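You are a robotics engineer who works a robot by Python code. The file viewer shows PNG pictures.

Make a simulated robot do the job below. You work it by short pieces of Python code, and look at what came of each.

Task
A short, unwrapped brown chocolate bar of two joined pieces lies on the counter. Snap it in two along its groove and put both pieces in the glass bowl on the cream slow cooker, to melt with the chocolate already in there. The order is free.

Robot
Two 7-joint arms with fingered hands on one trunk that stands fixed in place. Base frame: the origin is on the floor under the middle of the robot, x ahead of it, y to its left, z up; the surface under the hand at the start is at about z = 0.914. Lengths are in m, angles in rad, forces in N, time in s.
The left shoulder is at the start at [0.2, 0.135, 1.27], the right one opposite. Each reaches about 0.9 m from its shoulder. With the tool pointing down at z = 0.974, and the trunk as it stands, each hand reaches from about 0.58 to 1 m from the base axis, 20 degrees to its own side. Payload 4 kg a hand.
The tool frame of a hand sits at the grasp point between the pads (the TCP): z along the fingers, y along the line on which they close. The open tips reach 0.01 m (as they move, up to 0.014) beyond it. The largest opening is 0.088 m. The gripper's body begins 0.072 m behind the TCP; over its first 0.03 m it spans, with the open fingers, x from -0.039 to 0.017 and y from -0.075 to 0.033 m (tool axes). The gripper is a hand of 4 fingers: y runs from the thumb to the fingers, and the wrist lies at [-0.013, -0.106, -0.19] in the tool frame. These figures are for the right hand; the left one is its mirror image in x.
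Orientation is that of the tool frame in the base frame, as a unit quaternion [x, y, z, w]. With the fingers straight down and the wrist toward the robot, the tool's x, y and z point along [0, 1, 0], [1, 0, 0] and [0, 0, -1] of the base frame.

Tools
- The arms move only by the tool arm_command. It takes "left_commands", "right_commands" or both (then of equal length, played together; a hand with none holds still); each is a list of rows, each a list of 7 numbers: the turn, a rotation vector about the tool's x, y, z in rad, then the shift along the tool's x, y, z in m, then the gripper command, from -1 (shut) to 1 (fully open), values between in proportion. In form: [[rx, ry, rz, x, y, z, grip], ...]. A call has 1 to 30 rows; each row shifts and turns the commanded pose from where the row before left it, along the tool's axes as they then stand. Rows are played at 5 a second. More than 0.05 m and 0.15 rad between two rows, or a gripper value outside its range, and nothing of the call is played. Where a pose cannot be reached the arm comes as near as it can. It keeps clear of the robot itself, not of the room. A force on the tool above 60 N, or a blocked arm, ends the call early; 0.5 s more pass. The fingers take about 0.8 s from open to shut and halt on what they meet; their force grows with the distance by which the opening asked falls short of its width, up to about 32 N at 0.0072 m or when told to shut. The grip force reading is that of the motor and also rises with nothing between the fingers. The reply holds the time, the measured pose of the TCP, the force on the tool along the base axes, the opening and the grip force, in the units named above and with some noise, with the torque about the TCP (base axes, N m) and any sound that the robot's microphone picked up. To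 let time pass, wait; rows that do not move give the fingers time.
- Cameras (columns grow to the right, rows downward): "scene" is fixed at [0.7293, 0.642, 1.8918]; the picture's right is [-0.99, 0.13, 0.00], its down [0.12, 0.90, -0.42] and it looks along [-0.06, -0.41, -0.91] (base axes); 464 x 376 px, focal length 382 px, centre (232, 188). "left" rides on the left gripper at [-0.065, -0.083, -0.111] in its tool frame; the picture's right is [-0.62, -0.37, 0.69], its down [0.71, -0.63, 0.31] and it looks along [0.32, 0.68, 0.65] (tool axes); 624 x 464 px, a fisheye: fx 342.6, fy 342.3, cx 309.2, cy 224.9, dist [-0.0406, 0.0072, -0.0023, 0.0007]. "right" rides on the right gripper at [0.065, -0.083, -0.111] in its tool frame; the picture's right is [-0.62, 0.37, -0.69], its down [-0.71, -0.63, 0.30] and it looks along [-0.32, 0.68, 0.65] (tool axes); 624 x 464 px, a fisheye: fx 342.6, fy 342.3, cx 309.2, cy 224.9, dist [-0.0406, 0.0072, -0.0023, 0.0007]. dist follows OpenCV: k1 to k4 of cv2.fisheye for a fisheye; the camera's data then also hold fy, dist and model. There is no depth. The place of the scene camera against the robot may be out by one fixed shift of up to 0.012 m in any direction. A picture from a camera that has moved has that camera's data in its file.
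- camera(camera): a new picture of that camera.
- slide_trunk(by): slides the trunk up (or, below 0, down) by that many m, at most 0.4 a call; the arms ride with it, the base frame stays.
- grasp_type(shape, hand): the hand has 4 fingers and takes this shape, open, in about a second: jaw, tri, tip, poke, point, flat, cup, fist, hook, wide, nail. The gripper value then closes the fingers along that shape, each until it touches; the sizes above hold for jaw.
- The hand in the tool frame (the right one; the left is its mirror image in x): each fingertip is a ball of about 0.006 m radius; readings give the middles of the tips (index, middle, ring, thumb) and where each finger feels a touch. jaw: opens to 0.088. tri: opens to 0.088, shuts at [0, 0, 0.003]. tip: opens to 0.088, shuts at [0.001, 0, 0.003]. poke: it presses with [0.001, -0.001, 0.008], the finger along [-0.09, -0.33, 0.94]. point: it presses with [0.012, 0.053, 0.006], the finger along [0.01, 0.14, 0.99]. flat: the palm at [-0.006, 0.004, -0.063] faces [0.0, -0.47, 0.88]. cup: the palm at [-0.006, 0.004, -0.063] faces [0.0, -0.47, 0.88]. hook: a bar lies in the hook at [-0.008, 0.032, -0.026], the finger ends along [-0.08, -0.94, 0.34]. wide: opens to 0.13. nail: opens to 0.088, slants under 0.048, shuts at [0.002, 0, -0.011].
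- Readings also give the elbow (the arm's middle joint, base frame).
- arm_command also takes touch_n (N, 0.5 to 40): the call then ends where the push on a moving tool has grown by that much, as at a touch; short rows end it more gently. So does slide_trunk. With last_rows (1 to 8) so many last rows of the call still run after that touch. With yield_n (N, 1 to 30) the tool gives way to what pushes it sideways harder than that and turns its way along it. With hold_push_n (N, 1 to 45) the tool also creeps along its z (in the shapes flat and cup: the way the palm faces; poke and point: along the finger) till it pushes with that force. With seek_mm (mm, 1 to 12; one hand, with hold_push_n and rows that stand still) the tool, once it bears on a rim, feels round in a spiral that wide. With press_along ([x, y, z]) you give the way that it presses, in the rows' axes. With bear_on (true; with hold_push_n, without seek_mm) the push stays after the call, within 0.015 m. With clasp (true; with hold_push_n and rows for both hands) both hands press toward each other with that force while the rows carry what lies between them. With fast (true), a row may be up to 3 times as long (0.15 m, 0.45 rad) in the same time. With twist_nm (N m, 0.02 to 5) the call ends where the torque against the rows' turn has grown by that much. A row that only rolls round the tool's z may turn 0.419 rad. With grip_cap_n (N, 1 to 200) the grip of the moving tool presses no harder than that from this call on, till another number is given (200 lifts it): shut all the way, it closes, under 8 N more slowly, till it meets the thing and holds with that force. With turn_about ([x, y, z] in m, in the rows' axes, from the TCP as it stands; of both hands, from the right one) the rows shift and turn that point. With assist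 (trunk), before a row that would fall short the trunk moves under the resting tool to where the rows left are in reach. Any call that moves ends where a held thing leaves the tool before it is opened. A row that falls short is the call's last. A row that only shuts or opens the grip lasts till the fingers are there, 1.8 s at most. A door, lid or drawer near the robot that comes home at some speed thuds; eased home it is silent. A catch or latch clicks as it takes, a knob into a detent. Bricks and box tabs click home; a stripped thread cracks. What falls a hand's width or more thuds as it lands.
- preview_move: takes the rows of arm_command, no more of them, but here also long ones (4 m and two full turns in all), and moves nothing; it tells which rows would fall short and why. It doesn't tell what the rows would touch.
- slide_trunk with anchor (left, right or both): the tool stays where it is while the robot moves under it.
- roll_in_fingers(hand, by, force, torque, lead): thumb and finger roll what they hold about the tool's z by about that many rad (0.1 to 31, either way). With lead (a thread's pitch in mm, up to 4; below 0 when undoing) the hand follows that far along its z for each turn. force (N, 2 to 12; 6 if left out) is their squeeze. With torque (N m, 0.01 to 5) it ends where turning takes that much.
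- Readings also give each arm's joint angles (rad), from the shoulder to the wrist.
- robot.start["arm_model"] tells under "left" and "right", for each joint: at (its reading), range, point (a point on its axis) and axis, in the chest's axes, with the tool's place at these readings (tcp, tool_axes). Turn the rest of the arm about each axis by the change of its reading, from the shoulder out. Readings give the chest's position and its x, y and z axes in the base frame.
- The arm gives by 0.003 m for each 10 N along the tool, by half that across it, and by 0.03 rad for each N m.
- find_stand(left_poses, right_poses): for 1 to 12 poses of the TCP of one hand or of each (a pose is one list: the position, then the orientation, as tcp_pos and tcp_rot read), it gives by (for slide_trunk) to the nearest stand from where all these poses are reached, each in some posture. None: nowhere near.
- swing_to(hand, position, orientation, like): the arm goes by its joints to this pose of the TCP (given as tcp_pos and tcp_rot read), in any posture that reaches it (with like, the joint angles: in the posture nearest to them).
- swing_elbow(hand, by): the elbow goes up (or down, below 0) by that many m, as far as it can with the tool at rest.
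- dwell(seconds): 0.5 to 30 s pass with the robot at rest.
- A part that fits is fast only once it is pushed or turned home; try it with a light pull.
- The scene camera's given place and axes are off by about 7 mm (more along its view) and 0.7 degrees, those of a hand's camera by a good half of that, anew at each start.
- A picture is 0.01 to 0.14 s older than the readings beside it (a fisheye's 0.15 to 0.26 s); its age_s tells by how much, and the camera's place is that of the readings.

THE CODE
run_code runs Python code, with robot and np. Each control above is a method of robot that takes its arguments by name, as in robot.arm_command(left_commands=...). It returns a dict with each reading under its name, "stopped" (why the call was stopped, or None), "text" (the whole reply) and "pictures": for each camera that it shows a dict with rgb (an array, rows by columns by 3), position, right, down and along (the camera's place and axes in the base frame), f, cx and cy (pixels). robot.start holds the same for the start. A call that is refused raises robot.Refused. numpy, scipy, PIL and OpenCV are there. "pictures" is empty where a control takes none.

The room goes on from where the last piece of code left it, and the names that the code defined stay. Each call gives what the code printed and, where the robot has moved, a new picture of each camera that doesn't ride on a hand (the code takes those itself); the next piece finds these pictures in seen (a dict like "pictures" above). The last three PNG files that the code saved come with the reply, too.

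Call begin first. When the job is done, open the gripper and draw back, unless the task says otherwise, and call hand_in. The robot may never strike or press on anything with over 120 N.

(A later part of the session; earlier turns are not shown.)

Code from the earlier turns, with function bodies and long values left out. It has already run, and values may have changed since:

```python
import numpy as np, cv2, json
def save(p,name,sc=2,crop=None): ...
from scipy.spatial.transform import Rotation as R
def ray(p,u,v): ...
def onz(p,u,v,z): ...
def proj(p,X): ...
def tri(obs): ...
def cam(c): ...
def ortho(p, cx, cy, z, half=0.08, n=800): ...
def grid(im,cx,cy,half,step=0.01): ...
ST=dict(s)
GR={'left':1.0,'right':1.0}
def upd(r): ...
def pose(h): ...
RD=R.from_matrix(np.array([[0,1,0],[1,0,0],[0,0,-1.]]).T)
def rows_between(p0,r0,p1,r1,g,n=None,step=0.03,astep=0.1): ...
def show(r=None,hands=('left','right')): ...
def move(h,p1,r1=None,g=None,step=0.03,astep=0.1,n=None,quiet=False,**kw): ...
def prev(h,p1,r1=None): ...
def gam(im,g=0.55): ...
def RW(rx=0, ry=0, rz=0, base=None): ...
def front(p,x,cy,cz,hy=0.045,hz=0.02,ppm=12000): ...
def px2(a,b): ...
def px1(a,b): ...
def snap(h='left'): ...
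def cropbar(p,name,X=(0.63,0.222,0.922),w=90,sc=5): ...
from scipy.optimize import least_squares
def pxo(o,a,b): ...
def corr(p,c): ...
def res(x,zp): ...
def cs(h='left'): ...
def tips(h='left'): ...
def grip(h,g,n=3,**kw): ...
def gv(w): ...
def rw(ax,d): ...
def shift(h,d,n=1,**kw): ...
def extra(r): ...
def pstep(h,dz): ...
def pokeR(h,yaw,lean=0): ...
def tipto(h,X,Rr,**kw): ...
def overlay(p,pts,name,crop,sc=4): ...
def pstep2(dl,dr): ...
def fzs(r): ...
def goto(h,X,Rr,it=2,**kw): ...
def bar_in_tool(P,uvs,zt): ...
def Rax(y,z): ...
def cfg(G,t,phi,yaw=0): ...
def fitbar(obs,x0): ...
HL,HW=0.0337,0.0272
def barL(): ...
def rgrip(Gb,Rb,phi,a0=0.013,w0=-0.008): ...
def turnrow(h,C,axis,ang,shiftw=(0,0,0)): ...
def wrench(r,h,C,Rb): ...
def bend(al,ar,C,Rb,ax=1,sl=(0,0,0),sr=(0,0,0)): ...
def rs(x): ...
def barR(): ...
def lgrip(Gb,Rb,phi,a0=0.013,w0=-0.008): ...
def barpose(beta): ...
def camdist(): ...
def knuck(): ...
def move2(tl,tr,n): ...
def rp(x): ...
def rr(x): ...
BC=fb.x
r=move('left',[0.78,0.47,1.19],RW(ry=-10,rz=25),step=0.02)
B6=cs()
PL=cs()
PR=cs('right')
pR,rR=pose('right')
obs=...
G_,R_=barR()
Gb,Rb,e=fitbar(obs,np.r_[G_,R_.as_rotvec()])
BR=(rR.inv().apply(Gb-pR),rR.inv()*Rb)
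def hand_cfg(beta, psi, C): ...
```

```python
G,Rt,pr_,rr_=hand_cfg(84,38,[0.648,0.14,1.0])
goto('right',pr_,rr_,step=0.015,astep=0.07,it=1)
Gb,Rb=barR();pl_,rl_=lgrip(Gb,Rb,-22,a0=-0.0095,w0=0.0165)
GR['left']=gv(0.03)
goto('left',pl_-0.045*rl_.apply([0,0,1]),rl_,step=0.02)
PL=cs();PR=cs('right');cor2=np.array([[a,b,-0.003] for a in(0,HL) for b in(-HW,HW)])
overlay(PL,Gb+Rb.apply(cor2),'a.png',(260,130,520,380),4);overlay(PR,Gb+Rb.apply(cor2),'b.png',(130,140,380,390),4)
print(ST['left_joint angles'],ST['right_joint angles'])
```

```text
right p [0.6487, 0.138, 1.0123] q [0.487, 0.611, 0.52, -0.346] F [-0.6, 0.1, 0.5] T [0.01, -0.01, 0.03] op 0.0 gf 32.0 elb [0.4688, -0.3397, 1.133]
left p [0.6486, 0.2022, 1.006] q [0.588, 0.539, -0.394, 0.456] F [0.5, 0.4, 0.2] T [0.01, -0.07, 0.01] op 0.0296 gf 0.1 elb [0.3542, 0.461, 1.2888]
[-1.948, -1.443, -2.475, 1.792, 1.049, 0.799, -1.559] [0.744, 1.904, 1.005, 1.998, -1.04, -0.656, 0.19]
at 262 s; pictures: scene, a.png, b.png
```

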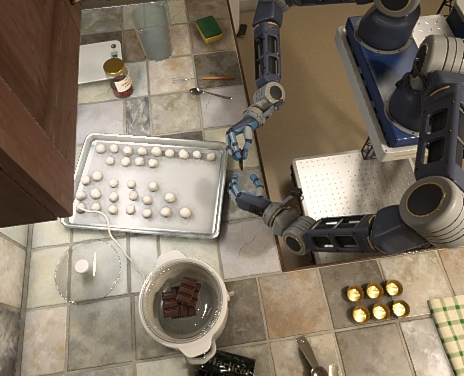

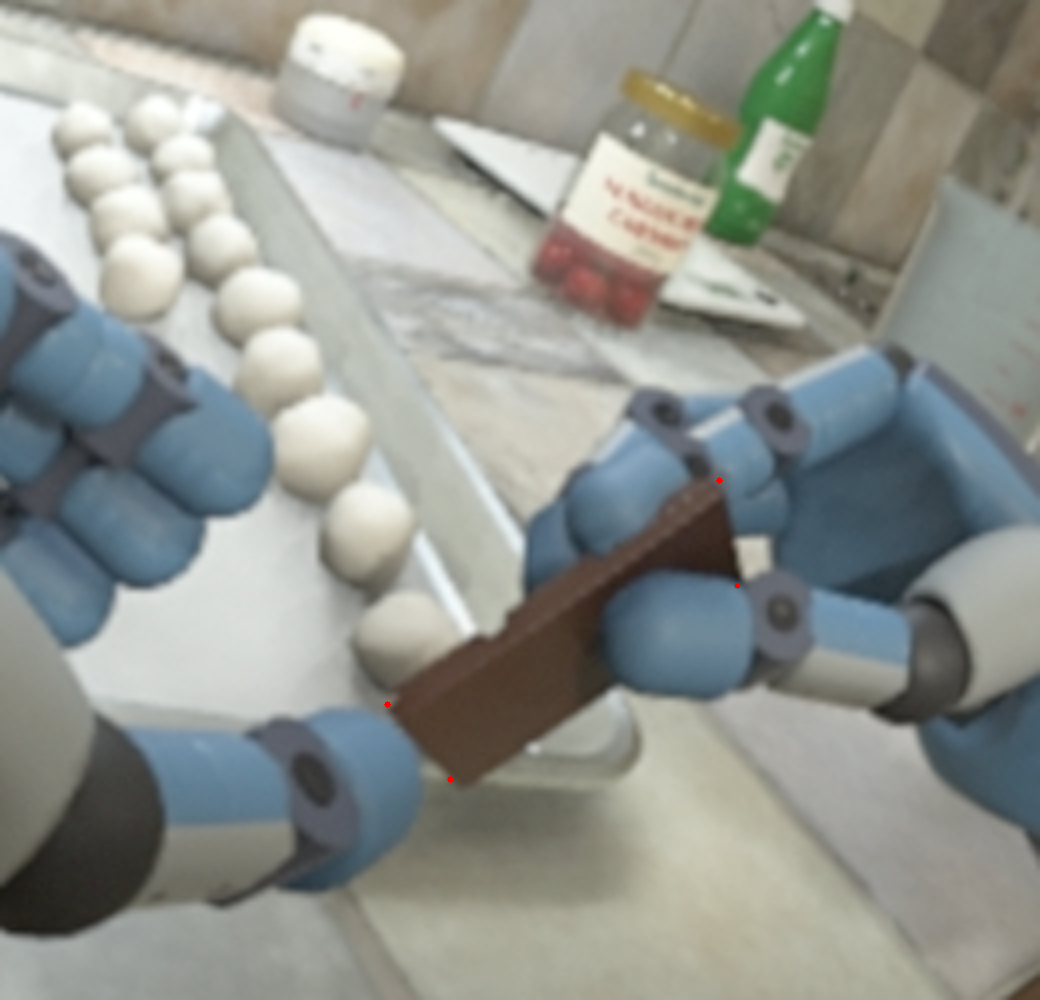

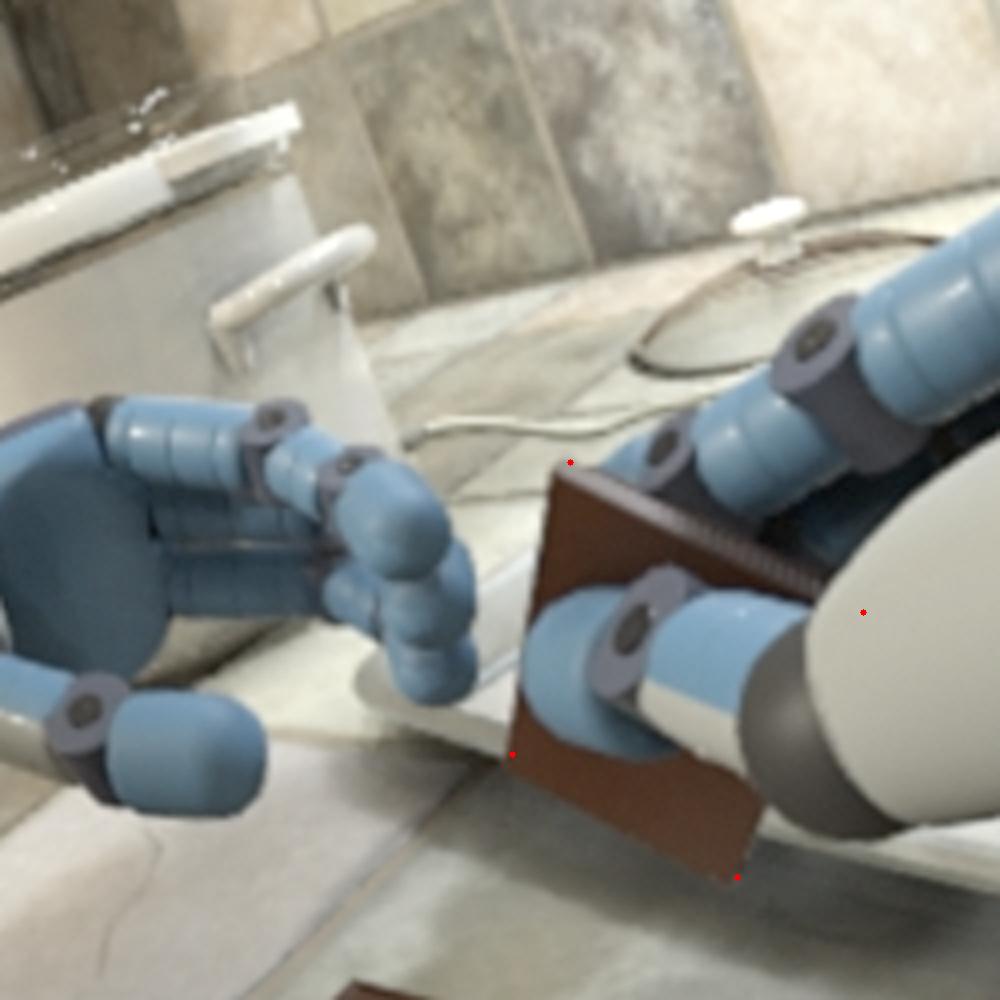

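```python
pl_,rl_=lgrip(Gb,Rb,-22,a0=-0.011,w0=0.0155)
r=move('left',pl_,rl_,step=0.006,touch_n=3);upd(robot.dwell(seconds=0.5))
print(Rb.inv().apply(tips('left')-Gb).round(4));print(Rb.inv().apply(tips('right')-Gb).round(4))
PL=cs();PR=cs('right');save(gam(PL['rgb'],0.7),'a.png',4,(250,150,480,390));save(gam(PR['rgb'],0.7),'b.png',4,(150,160,380,390))
```

```text
left p [0.6503, 0.1568, 0.9915] q [0.583, 0.541, -0.4, 0.455] F [0.0, 0.2, -0.4] T [-0.02, 0.03, 0.01] op 0.0296 gf 0.0 elb [0.3841, 0.4498, 1.2828]
[[ 0.0114  0.0105  0.0203]
 [ 0.0156  0.0238  0.0207]
 [ 0.0176  0.0386  0.0197]
 [ 0.0105  0.0158 -0.0221]]
[[ 0.0046 -0.0111  0.0028]
 [ 0.0169 -0.0036  0.0041]
 [ 0.0297  0.0005  0.0053]
 [ 0.0115 -0.0073 -0.0075]]
at 266 s; pictures: scene, a.png, b.png
```

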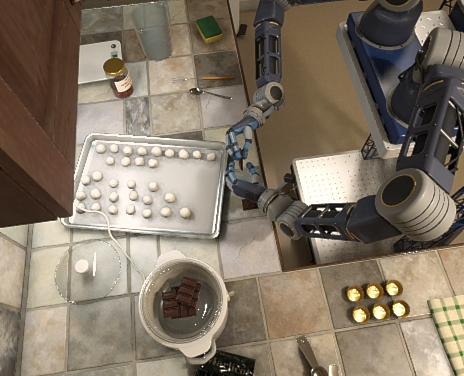

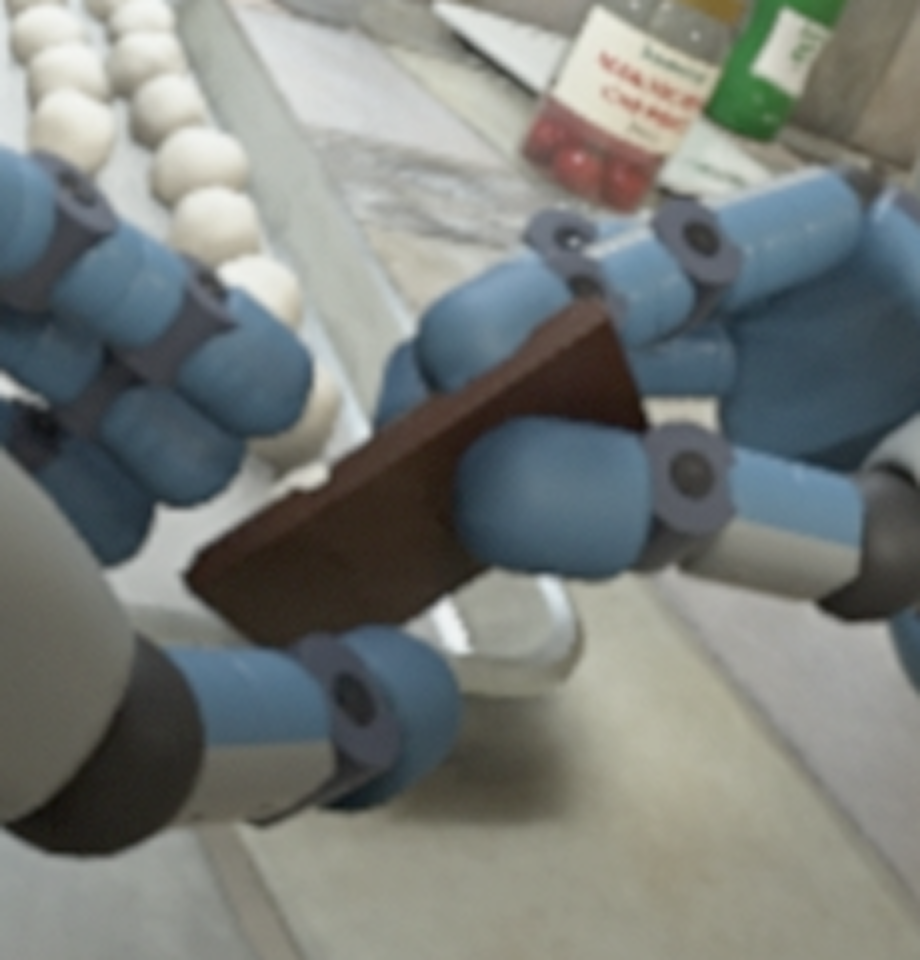

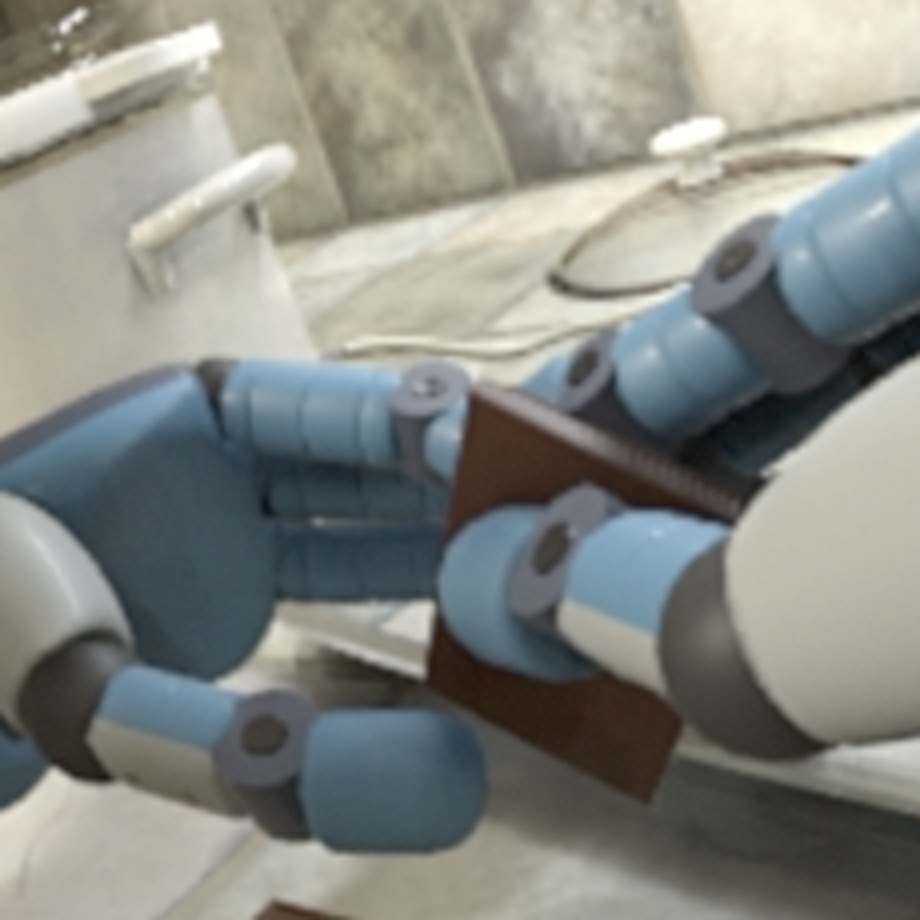

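```python
r=grip('left',gv(0.012),n=2)
r=grip('left',-1,n=5,grip_cap_n=16);print(extra(r),ST['left_fingertips']);show(None,('right',))
print(Rb.inv().apply(tips('left')-Gb).round(4))
PL=cs();PR=cs('right');save(gam(PL['rgb'],0.7),'a.png',4,(250,150,480,390));save(gam(PR['rgb'],0.7),'b.png',4,(150,160,380,390))
```

```text
left p [0.6505, 0.1571, 0.9912] q [0.583, 0.541, -0.4, 0.455] F [0.0, 0.1, -0.6] T [0.02, -0.01, 0.01] op 0.0137 gf 0.1 elb [0.3954, 0.4429, 1.2887]
left p [0.6511, 0.1575, 0.9915] q [0.583, 0.543, -0.399, 0.455] F [1.5, 0.2, 0.1] T [0.04, 0.08, 0.07] op 0.0021 gf 16.1 elb [0.3926, 0.4417, 1.2878]
{'left_touch': [[-0.01, -0.0003, 0.0025], [0.0098, 0.0002, 0.0024], None, [-0.0013, -0.0046, 0.0024]], 'right_touch': [[0.0049, 0.0023, 0.0043], [-0.0086, -0.0006, 0.0022], [-0.0215, -0.0015, -0.0026], [-0.0004, -0.0051, 0.002]]} [[-0.01, 0.0034, 0.004], [0.0099, 0.0048, 0.003], [0.023, -0.001, 0.0001], [-0.0015, -0.0089, 0.0023]]
right p [0.6474, 0.1384, 1.0129] q [0.486, 0.611, 0.521, -0.346] F [-1.7, -1.3, 1.8] T [0.0, -0.06, -0.01] op 0.0 gf 32.3 elb [0.464, -0.3343, 1.1389]
[[ 0.0082  0.0064  0.0041]
 [ 0.0148  0.0251  0.0052]
 [ 0.017   0.0383 -0.0008]
 [ 0.0097  0.0147 -0.0083]]
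at 270 s; pictures: scene, a.png, b.png
```

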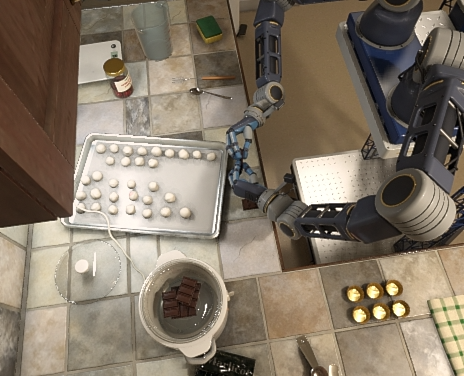

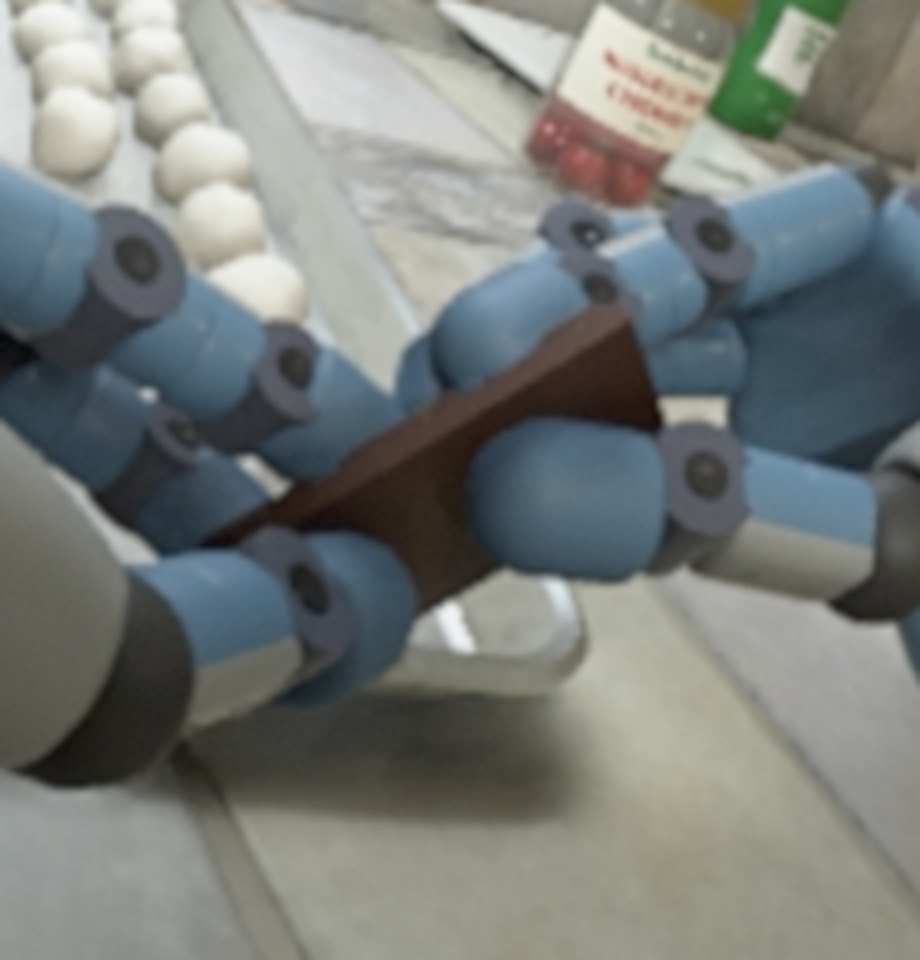

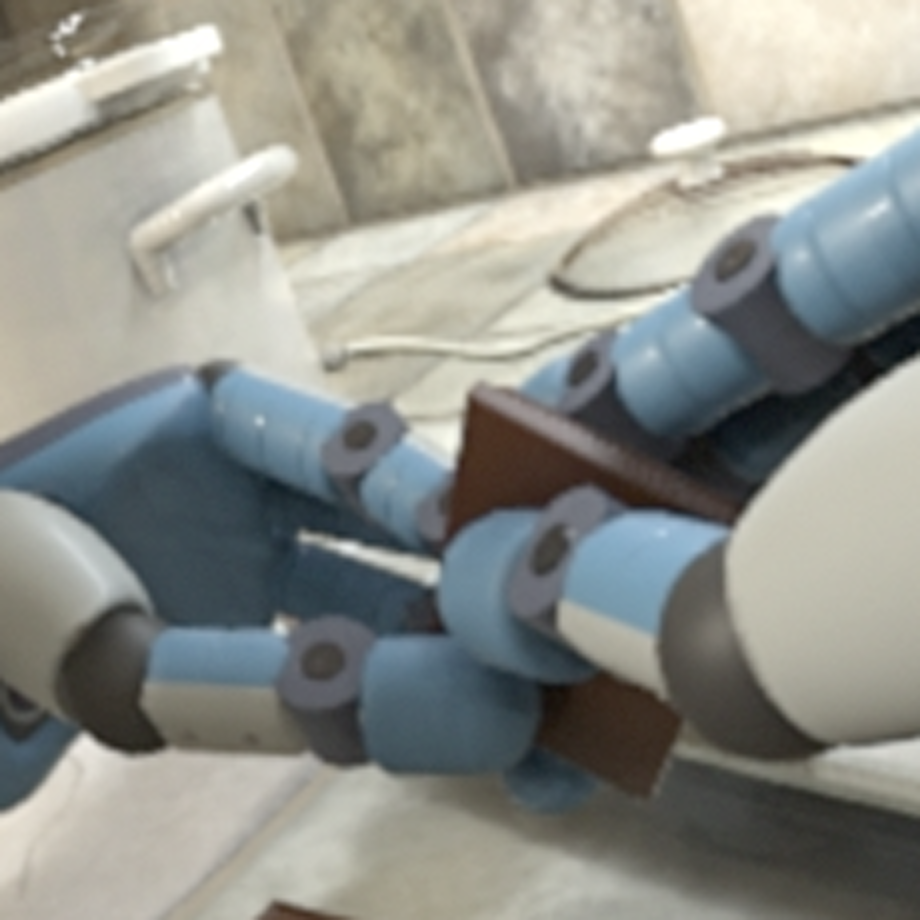

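```python
for w in(0.003,0.009,0.016,0.03):
    r=grip('right',gv(w),n=2);print(r.get('left_touch'),r['left_opening'],r.get('heard'))
pR,rR=pose('right')
r=move('right',pR-0.05*rR.apply([0,0,1]),rR,step=0.008);print(extra(r),ST['left_fingertips'])
PL=cs();PR=cs('right');save(gam(PL['rgb'],0.7),'left.png',2);save(gam(PR['rgb'],0.7),'right.png',2)
```

```text
right p [0.6476, 0.1367, 1.0129] q [0.487, 0.611, 0.52, -0.346] F [-0.8, 0.2, 0.5] T [0.01, 0.02, 0.0] op 0.0065 gf 1.2 elb [0.464, -0.3343, 1.1389]
[[-0.0075, 0.0007, 0.0024], [0.009, 0.0009, 0.003], None, [-0.0009, -0.0054, 0.0029]] 0.0015 None
right p [0.6478, 0.1366, 1.0129] q [0.487, 0.611, 0.52, -0.346] F [0.8, 0.7, 0.2] T [-0.07, 0.01, 0.0] op 0.0083 gf 0.0 elb [0.464, -0.3343, 1.1389]
[[-0.0065, 0.0012, 0.0028], [0.0091, 0.0006, 0.0031], None, [-0.0019, -0.0054, 0.0019]] 0.0015 None
right p [0.6479, 0.1366, 1.0129] q [0.487, 0.611, 0.52, -0.346] F [-0.1, 0.3, 1.1] T [0.0, 0.02, 0.01] op 0.0156 gf 0.0 elb [0.464, -0.3343, 1.1389]
[[-0.0061, 0.0019, 0.0039], [0.0091, 0.0015, 0.003], None, [-0.0007, -0.0044, 0.0021]] 0.0014 None
right p [0.6479, 0.1366, 1.0129] q [0.487, 0.611, 0.52, -0.346] F [0.1, 0.1, -0.9] T [-0.02, 0.05, -0.03] op 0.0287 gf 0.0 elb [0.464, -0.3343, 1.1389]
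[[-0.0042, 0.0021, 0.0029], [0.0086, 0.0001, 0.0022], None, [-0.0016, -0.0053, 0.0018]] 0.0009 None
right p [0.6439, 0.09, 1.023] q [0.487, 0.611, 0.52, -0.346] F [0.2, 0.1, 0.6] T [0.01, 0.01, 0.04] op 0.0287 gf 0.0 elb [0.4616, -0.3677, 1.1846]
{'left_touch': [[-0.0074, 0.0, 0.0029], [0.0082, 0.0016, 0.0029], None, [-0.0004, -0.0055, 0.0027]]} [[-0.0073, 0.0032, 0.0044], [0.008, 0.005, 0.0031], [0.023, -0.001, 0.0001], [0.0001, -0.009, 0.0017]]
at 277 s; pictures: scene, left.png, right.png
```

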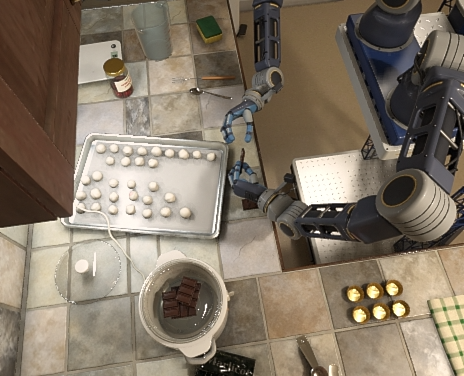

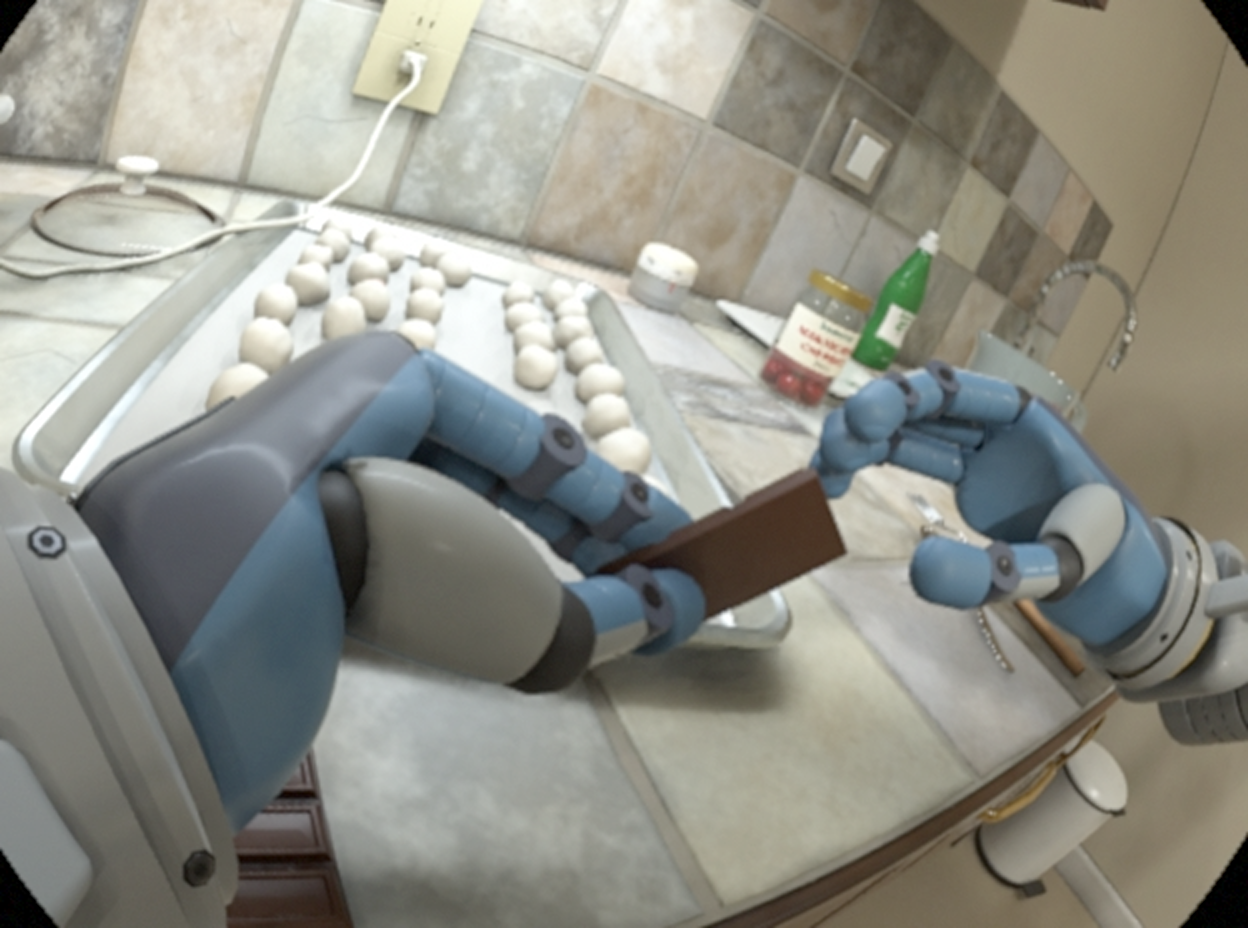

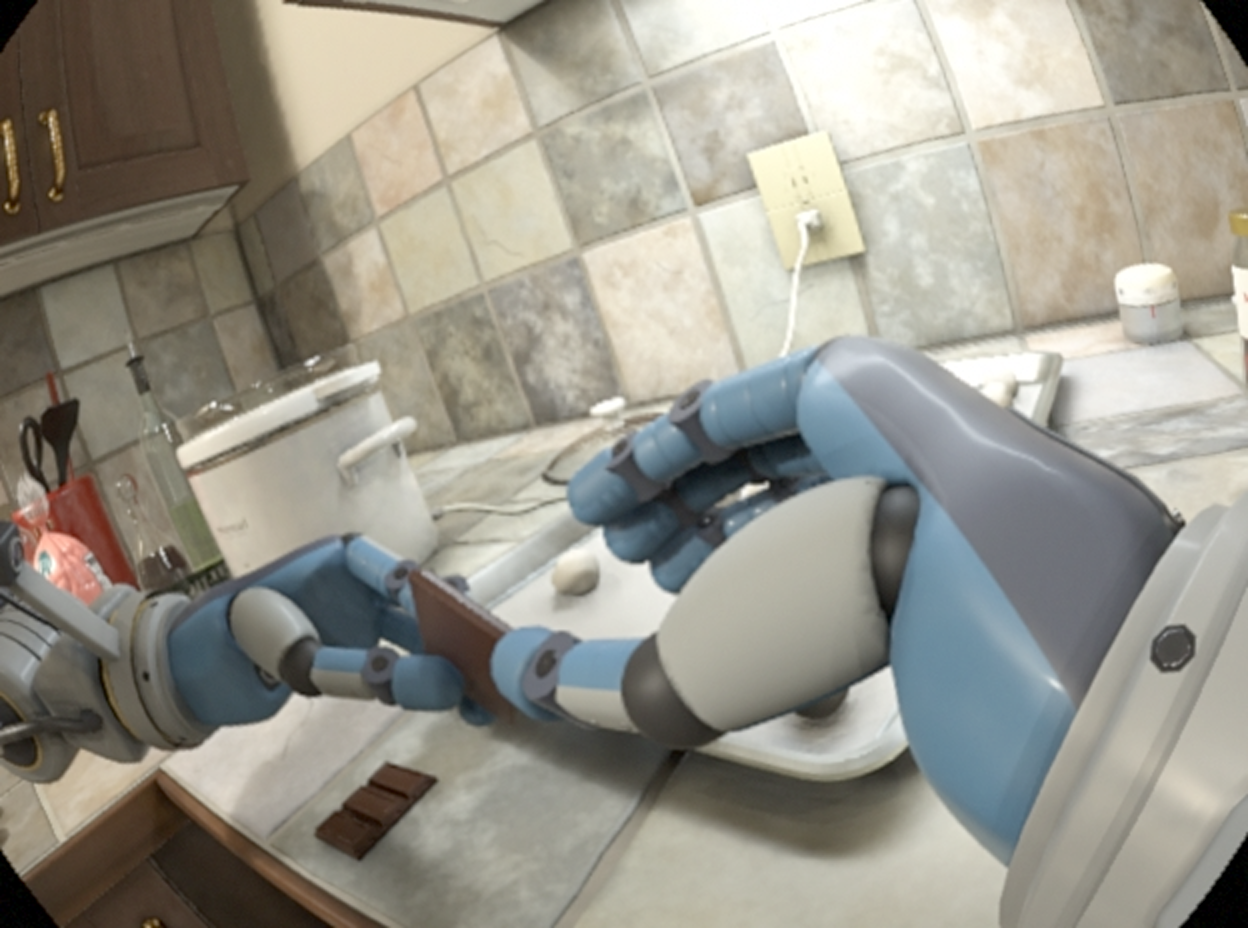

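```python
pL,rL=pose('left')
PC2=rL.inv().apply(Gb+Rb.apply(cor2)-pL);print(PC2.round(4), proj(PL,pL+rL.apply(PC2)).round(0)*2)
move('right',[0.62,0.0,1.10],rw('x',45)*RD,step=0.02,astep=0.1)
move('left',[0.655,0.22,1.06],rw('x',-45)*RD,step=0.015,astep=0.07)
r=move('left',[0.68,0.33,1.20],RW(rz=0),step=0.02,astep=0.07);print(extra(r))
r=move('left',[0.78,0.46,1.20],RW(ry=-10,rz=25),step=0.02,astep=0.07);print(extra(r),ST['left_joint angles'])
B7=cs();save(gam(B7['rgb'],0.8),'a.png',2)
```

```text
[[-0.0434 -0.0041  0.0092]
 [ 0.0069 -0.0036 -0.0115]
 [-0.0306 -0.0039  0.0403]
 [ 0.0197 -0.0034  0.0197]] [[808. 448.]
 [598. 584.]
 [832. 520.]
 [652. 634.]]
right p [0.6203, -0.0002, 1.0999] q [0.655, 0.651, 0.272, -0.27] F [-0.3, -0.4, 0.3] T [-0.02, 0.02, -0.03] op 0.0287 gf 0.1 elb [0.4281, -0.3287, 1.475]
left p [0.6555, 0.2206, 1.06] q [0.653, 0.654, -0.268, 0.273] F [0.4, 0.1, 0.0] T [0.02, 0.01, -0.01] op 0.0015 gf 15.7 elb [0.3386, 0.4341, 1.422]
left p [0.6803, 0.3287, 1.2015] q [0.708, 0.707, 0.002, 0.0] F [1.7, 0.0, 0.0] T [0.0, 0.02, 0.04] op 0.0018 gf 16.5 elb [0.3151, 0.2833, 1.579]
{'left_touch': [[-0.0055, 0.0011, 0.0035], [0.0091, 0.0009, 0.0018], None, [-0.0012, -0.0054, 0.0017]]}
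left p [0.7794, 0.4618, 1.1981] q [0.535, 0.84, 0.073, 0.043] F [-0.3, -0.3, 0.0] T [0.0, 0.03, 0.02] op 0.0008 gf 16.0 elb [0.3333, 0.4355, 1.4284]
{'left_touch': [[-0.0058, 0.0007, 0.0029], [0.0087, 0.0008, 0.0018], None, [-0.0005, -0.0059, 0.0024]]} [-1.88, -1.103, -1.836, 1.555, -1.756, 0.744, 0.969]
at 289 s; pictures: scene, a.png
```

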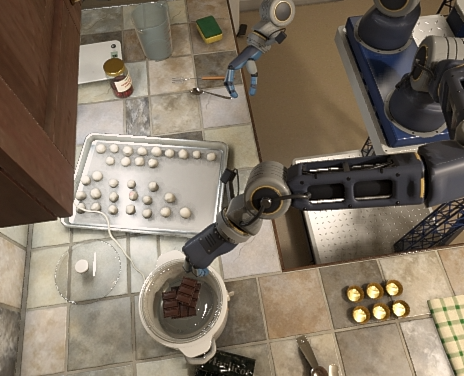

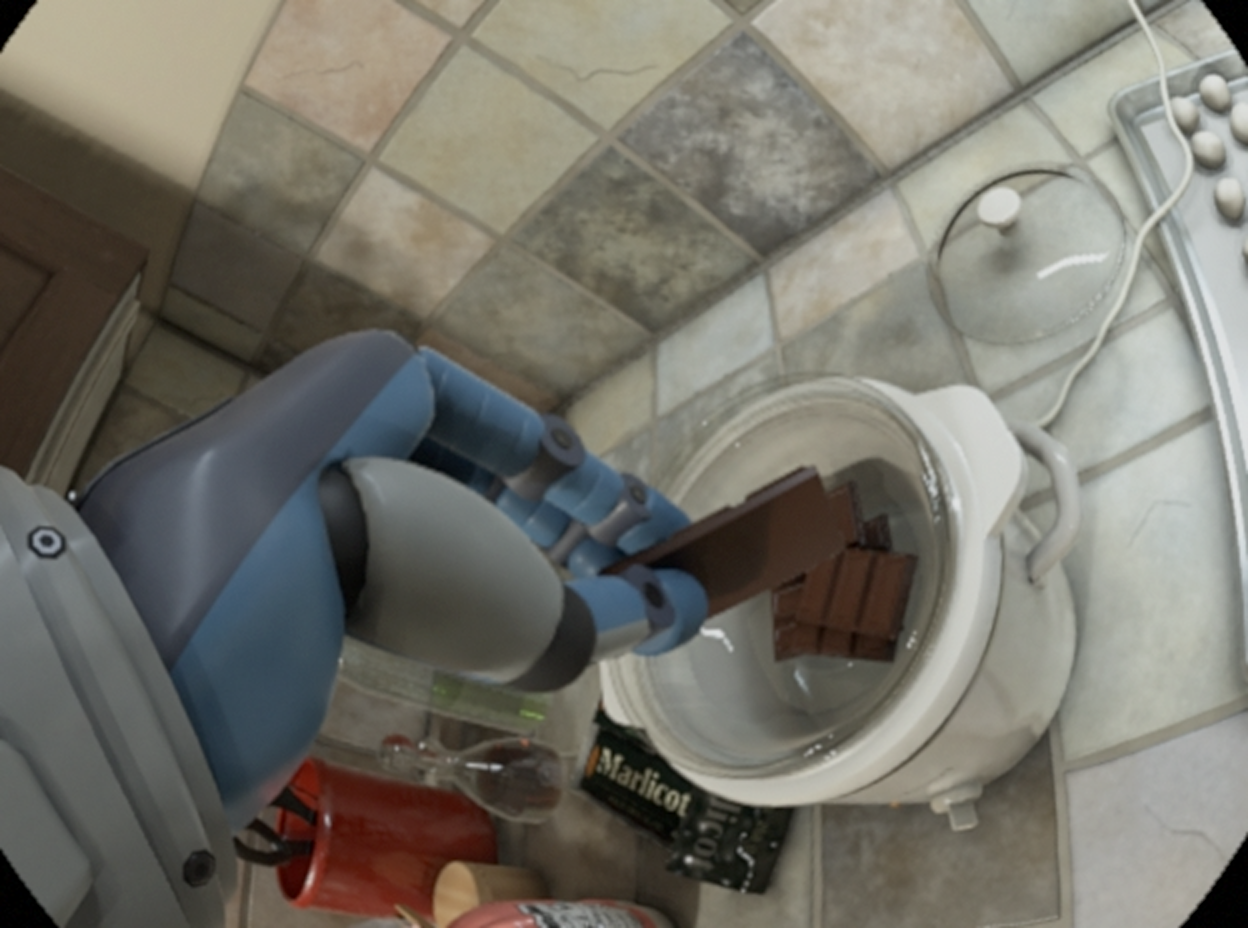

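```python
pL,rL=pose('left')
uv=np.array([(815,474),(847,548),(603,574)])/2;pcs=np.array([[0,-HW,-.003],[HL,-HW,-.003],[0,HW,-.003]])
def rp(x):
    Rp=R.from_rotvec(x[3:]);return np.r_[(proj(B7,pL+rL.apply(x[:3]+Rp.apply(pcs)))-uv).ravel(),(Rp.inv().apply(np.array([-0.001,-0.0055,0.002])-x[:3])[2]+0.003)/0.0007]
x0=np.r_[rl_.inv().apply(Gb-pl_),(rl_.inv()*Rb).as_rotvec()]
fp=least_squares(rp,x0);PC2=fp.x[:3]+R.from_rotvec(fp.x[3:]).apply(cor2);print(PC2.round(4),fp.fun.round(1))
RB3=RW(ry=-18,rx=-18,rz=12)
W=RB3.apply(PC2);print(W.round(4))
mid=(W[2]+W[3])/2;pT=np.array([0.856,0.500,1.056])-np.r_[mid[:2],W[:,2].min()];print(pT)
for nm,q in(('thumb',[0,-0.044,-0.06]),('palm',[0.02,-0.075,-0.1]),('ring',[0.039,0.02,-0.06]),('cam',[-0.065,-0.083,-0.111]),('wrist',[0.013,-0.106,-0.19])):
    X=pT+RB3.apply(q);print(nm,X.round(3),'r',np.linalg.norm(X[:2]-BC[:2]).round(3))
r=prev('left',pT+[0,0,0.06],RB3)
if 'every row' in r['text']:
    goto('left',pT+[0,0,0.06],RB3,step=0.02,astep=0.08,it=1)
    prev('left',pT+[0,0,-0.005],RB3)
    B8=cs();save(gam(B8['rgb'],0.8),'a.png',2);print(ST['left_joint angles'])
```

```text
[[-0.0449 -0.0093  0.0116]
 [ 0.005  -0.0013 -0.0085]
 [-0.032  -0.0127  0.0425]
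 [ 0.018  -0.0047  0.0224]] [ 2.7 -1.7 -0.   0.7 -2.2  2.5 -2.8]
[[ 0.0046 -0.0471  0.0007]
 [-0.0053  0.0062  0.0057]
 [ 0.0102 -0.0429 -0.0323]
 [ 0.0004  0.0103 -0.0272]]
[0.85070392 0.51628982 1.08828667]
thumb [0.789 0.517 1.13 ] r 0.041
palm [0.742 0.535 1.151] r 0.091
ring [0.839 0.572 1.136] r 0.077
cam [0.748 0.456 1.184] r 0.086
wrist [0.683 0.54  1.225] r 0.149
every row is in reach
left fingertips at the last pose, as now bent (base frame): [[0.856, 0.51, 1.149], [0.855, 0.524, 1.145], [0.845, 0.536, 1.141], [0.843, 0.512, 1.144]]
left p [0.8511, 0.5148, 1.1482] q [0.592, 0.775, 0.023, 0.22] F [0.0, 0.2, -0.3] T [0.01, 0.02, 0.0] op 0.0008 gf 15.7 elb [0.3724, 0.4534, 1.3097]
every row is in reach
left fingertips at the last pose, as now bent (base frame): [[0.855, 0.511, 1.084], [0.854, 0.526, 1.081], [0.845, 0.538, 1.076], [0.842, 0.512, 1.079]]
[-1.965, -1.447, -1.759, 1.042, -1.087, 0.496, 0.049]
at 291 s; pictures: scene, a.png
```

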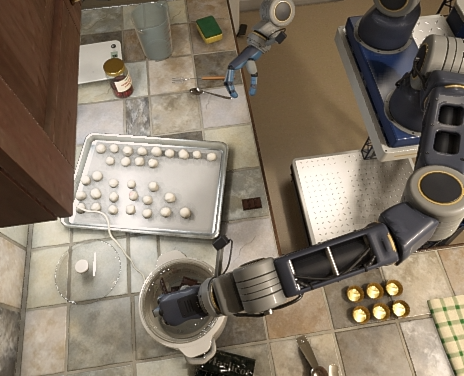

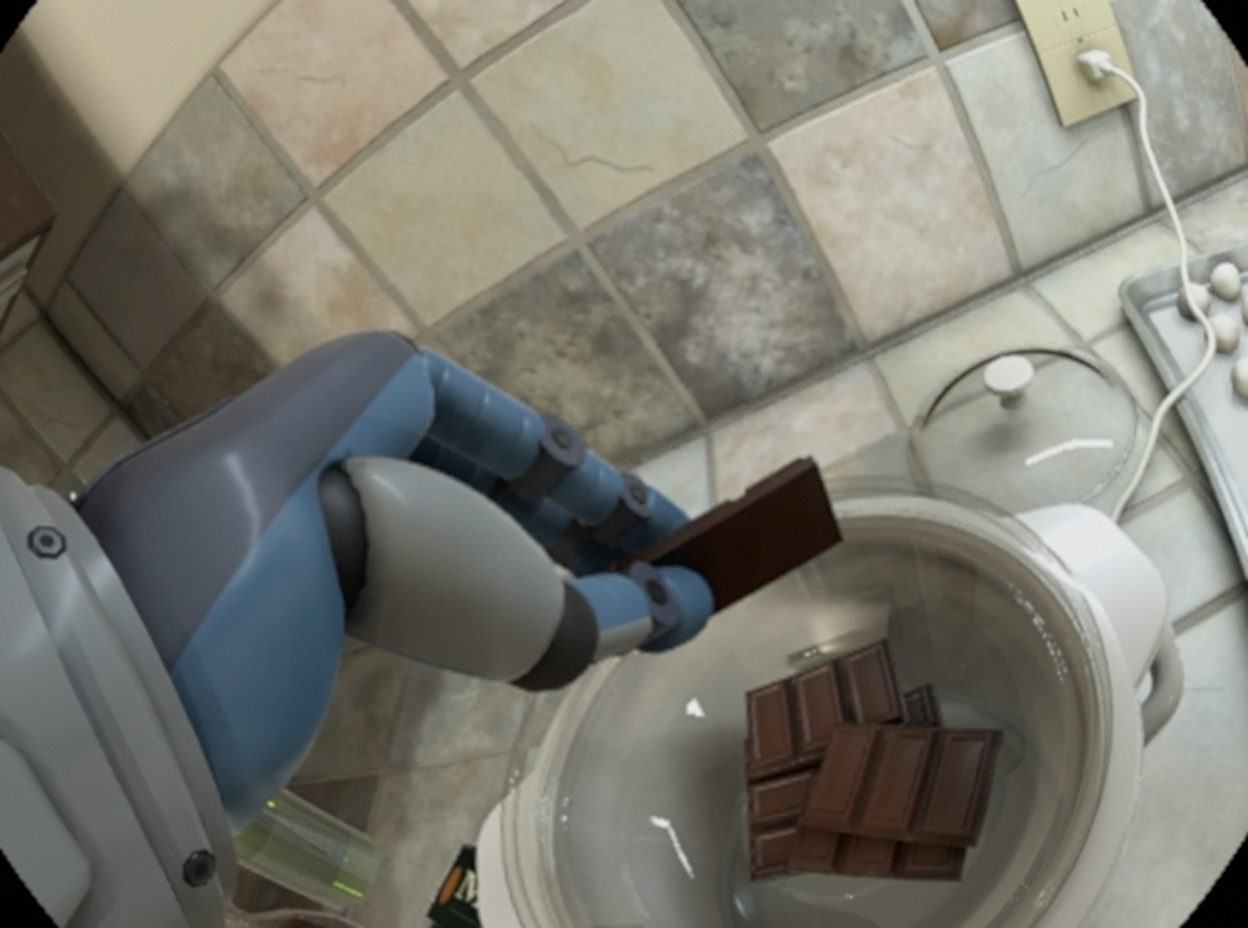

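```python
pT=pT+[0,-0.004,0]
r=move('left',pT+[0,0,0.015],RB3,step=0.006,touch_n=2.5)
if not r['stopped']:
    r=shift('left',[0,0,-0.020],n=14,touch_n=1.5)
print(r.get('left_touch'),r.get('heard'))
B9=cs();save(gam(B9['rgb'],0.8),'a.png',2)
```

```text
left p [0.8511, 0.5108, 1.1039] q [0.596, 0.772, 0.02, 0.219] F [0.3, -0.2, 0.2] T [-0.01, 0.0, -0.03] op 0.0005 gf 15.8 elb [0.3753, 0.4508, 1.2976]
left p [0.8509, 0.5127, 1.0848] q [0.595, 0.773, 0.021, 0.22] F [-0.2, 0.3, 1.9] T [-0.04, 0.0, 0.02] op 0.0008 gf 15.9 elb [0.3816, 0.4498, 1.2926]
[[-0.0063, -0.0003, 0.0023], [0.0086, 0.0006, 0.0022], None, [-0.0003, -0.006, 0.0016]] None
at 297 s; pictures: scene, a.png
```

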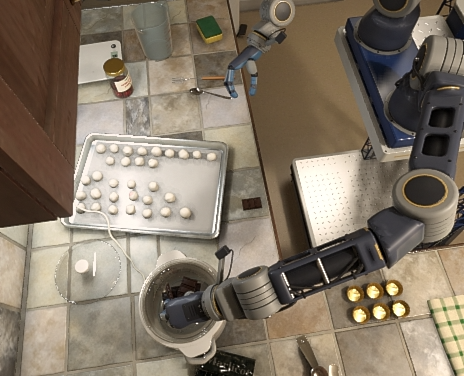

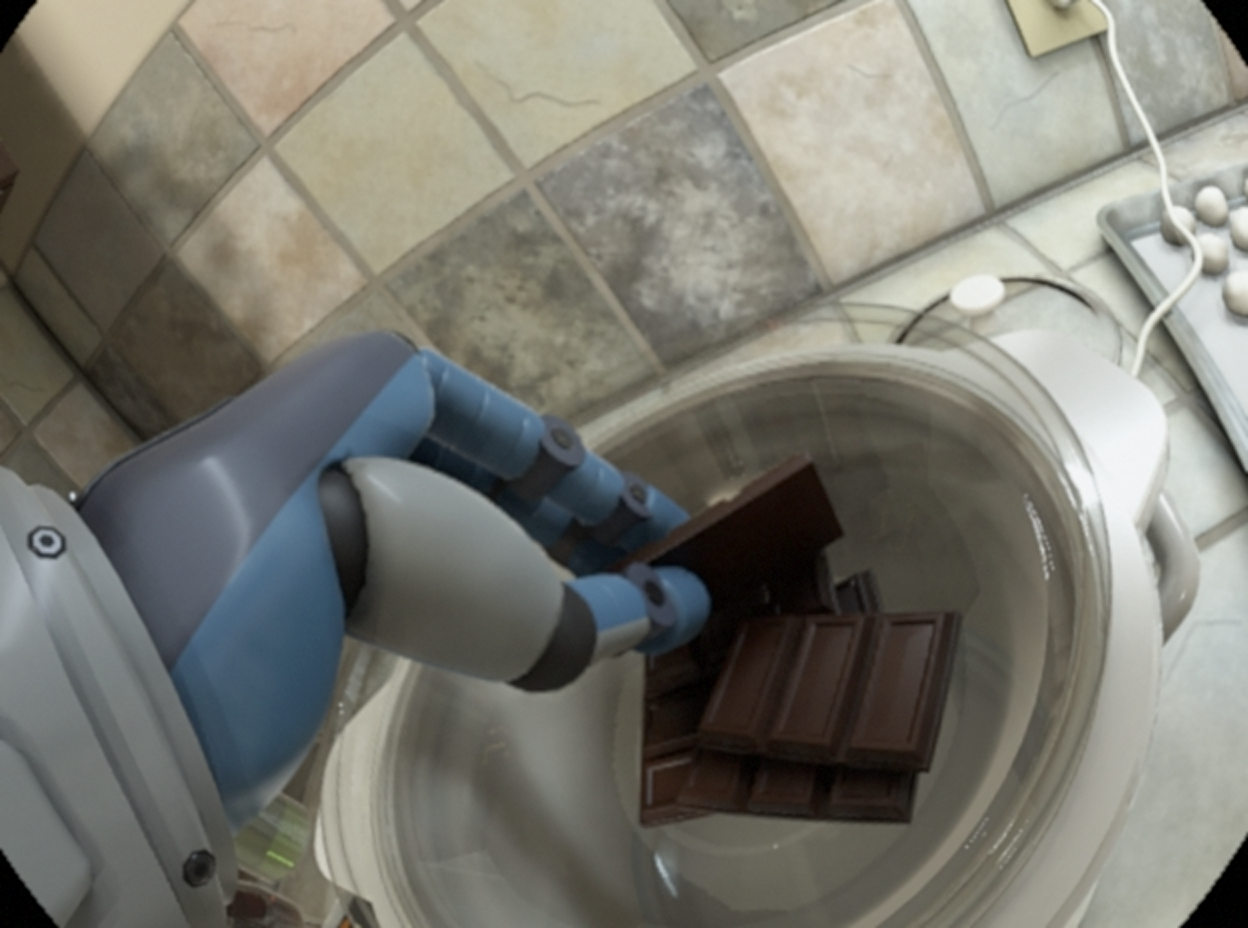

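```python
for w in(0.004,0.010,0.016,0.022):
    r=grip('left',gv(w),n=2)
r=shift('left',[-0.012,-0.003,0.005],n=6,touch_n=3);print(r.get('heard'),r.get('left_touch'))
Ba=cs();save(gam(Ba['rgb'],0.8),'a.png',2)
r=shift('left',[-0.008,-0.002,0.04],n=8,touch_n=3);print(r.get('heard'),r.get('left_touch'))
r=move('left',[0.79,0.49,1.19],RW(ry=-10,rz=20,rx=-5),step=0.02);print(r.get('heard'))
Bb=cs();save(gam(Bb['rgb'],0.8),'b.png',2)
```

```text
left p [0.85, 0.5127, 1.0836] q [0.596, 0.772, 0.02, 0.219] F [0.0, 0.0, 0.6] T [-0.02, 0.02, 0.0] op 0.004 gf 0.0 elb [0.3798, 0.4495, 1.2926]
left p [0.85, 0.5127, 1.0837] q [0.596, 0.772, 0.02, 0.219] F [-0.2, 0.8, -0.5] T [-0.02, -0.02, 0.01] op 0.0116 gf 0.1 elb [0.3798, 0.4495, 1.2926]
left p [0.85, 0.5127, 1.0837] q [0.596, 0.772, 0.02, 0.219] F [0.2, -0.6, -0.4] T [0.02, -0.01, 0.03] op 0.0177 gf 0.0 elb [0.3798, 0.4495, 1.2926]
left p [0.85, 0.5127, 1.0837] q [0.596, 0.772, 0.02, 0.219] F [1.0, -0.1, -0.4] T [-0.07, 0.02, -0.02] op 0.0241 gf 0.0 elb [0.3798, 0.4495, 1.2926]
left p [0.8386, 0.5088, 1.0893] q [0.596, 0.772, 0.021, 0.22] F [0.4, 0.3, 0.4] T [-0.02, 0.01, 0.01] op 0.024 gf 0.0 elb [0.3672, 0.4504, 1.3073]
None None
left p [0.8311, 0.5066, 1.1289] q [0.595, 0.773, 0.021, 0.219] F [0.3, -0.1, -0.4] T [0.02, -0.02, -0.02] op 0.024 gf 0.0 elb [0.3548, 0.4516, 1.337]
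None None
left p [0.7898, 0.4914, 1.1905] q [0.57, 0.816, 0.048, 0.087] F [-0.2, -0.3, 0.6] T [-0.01, 0.0, 0.0] op 0.024 gf 0.0 elb [0.3562, 0.3944, 1.4671]
None
at 307 s; pictures: scene, a.png, b.png
```

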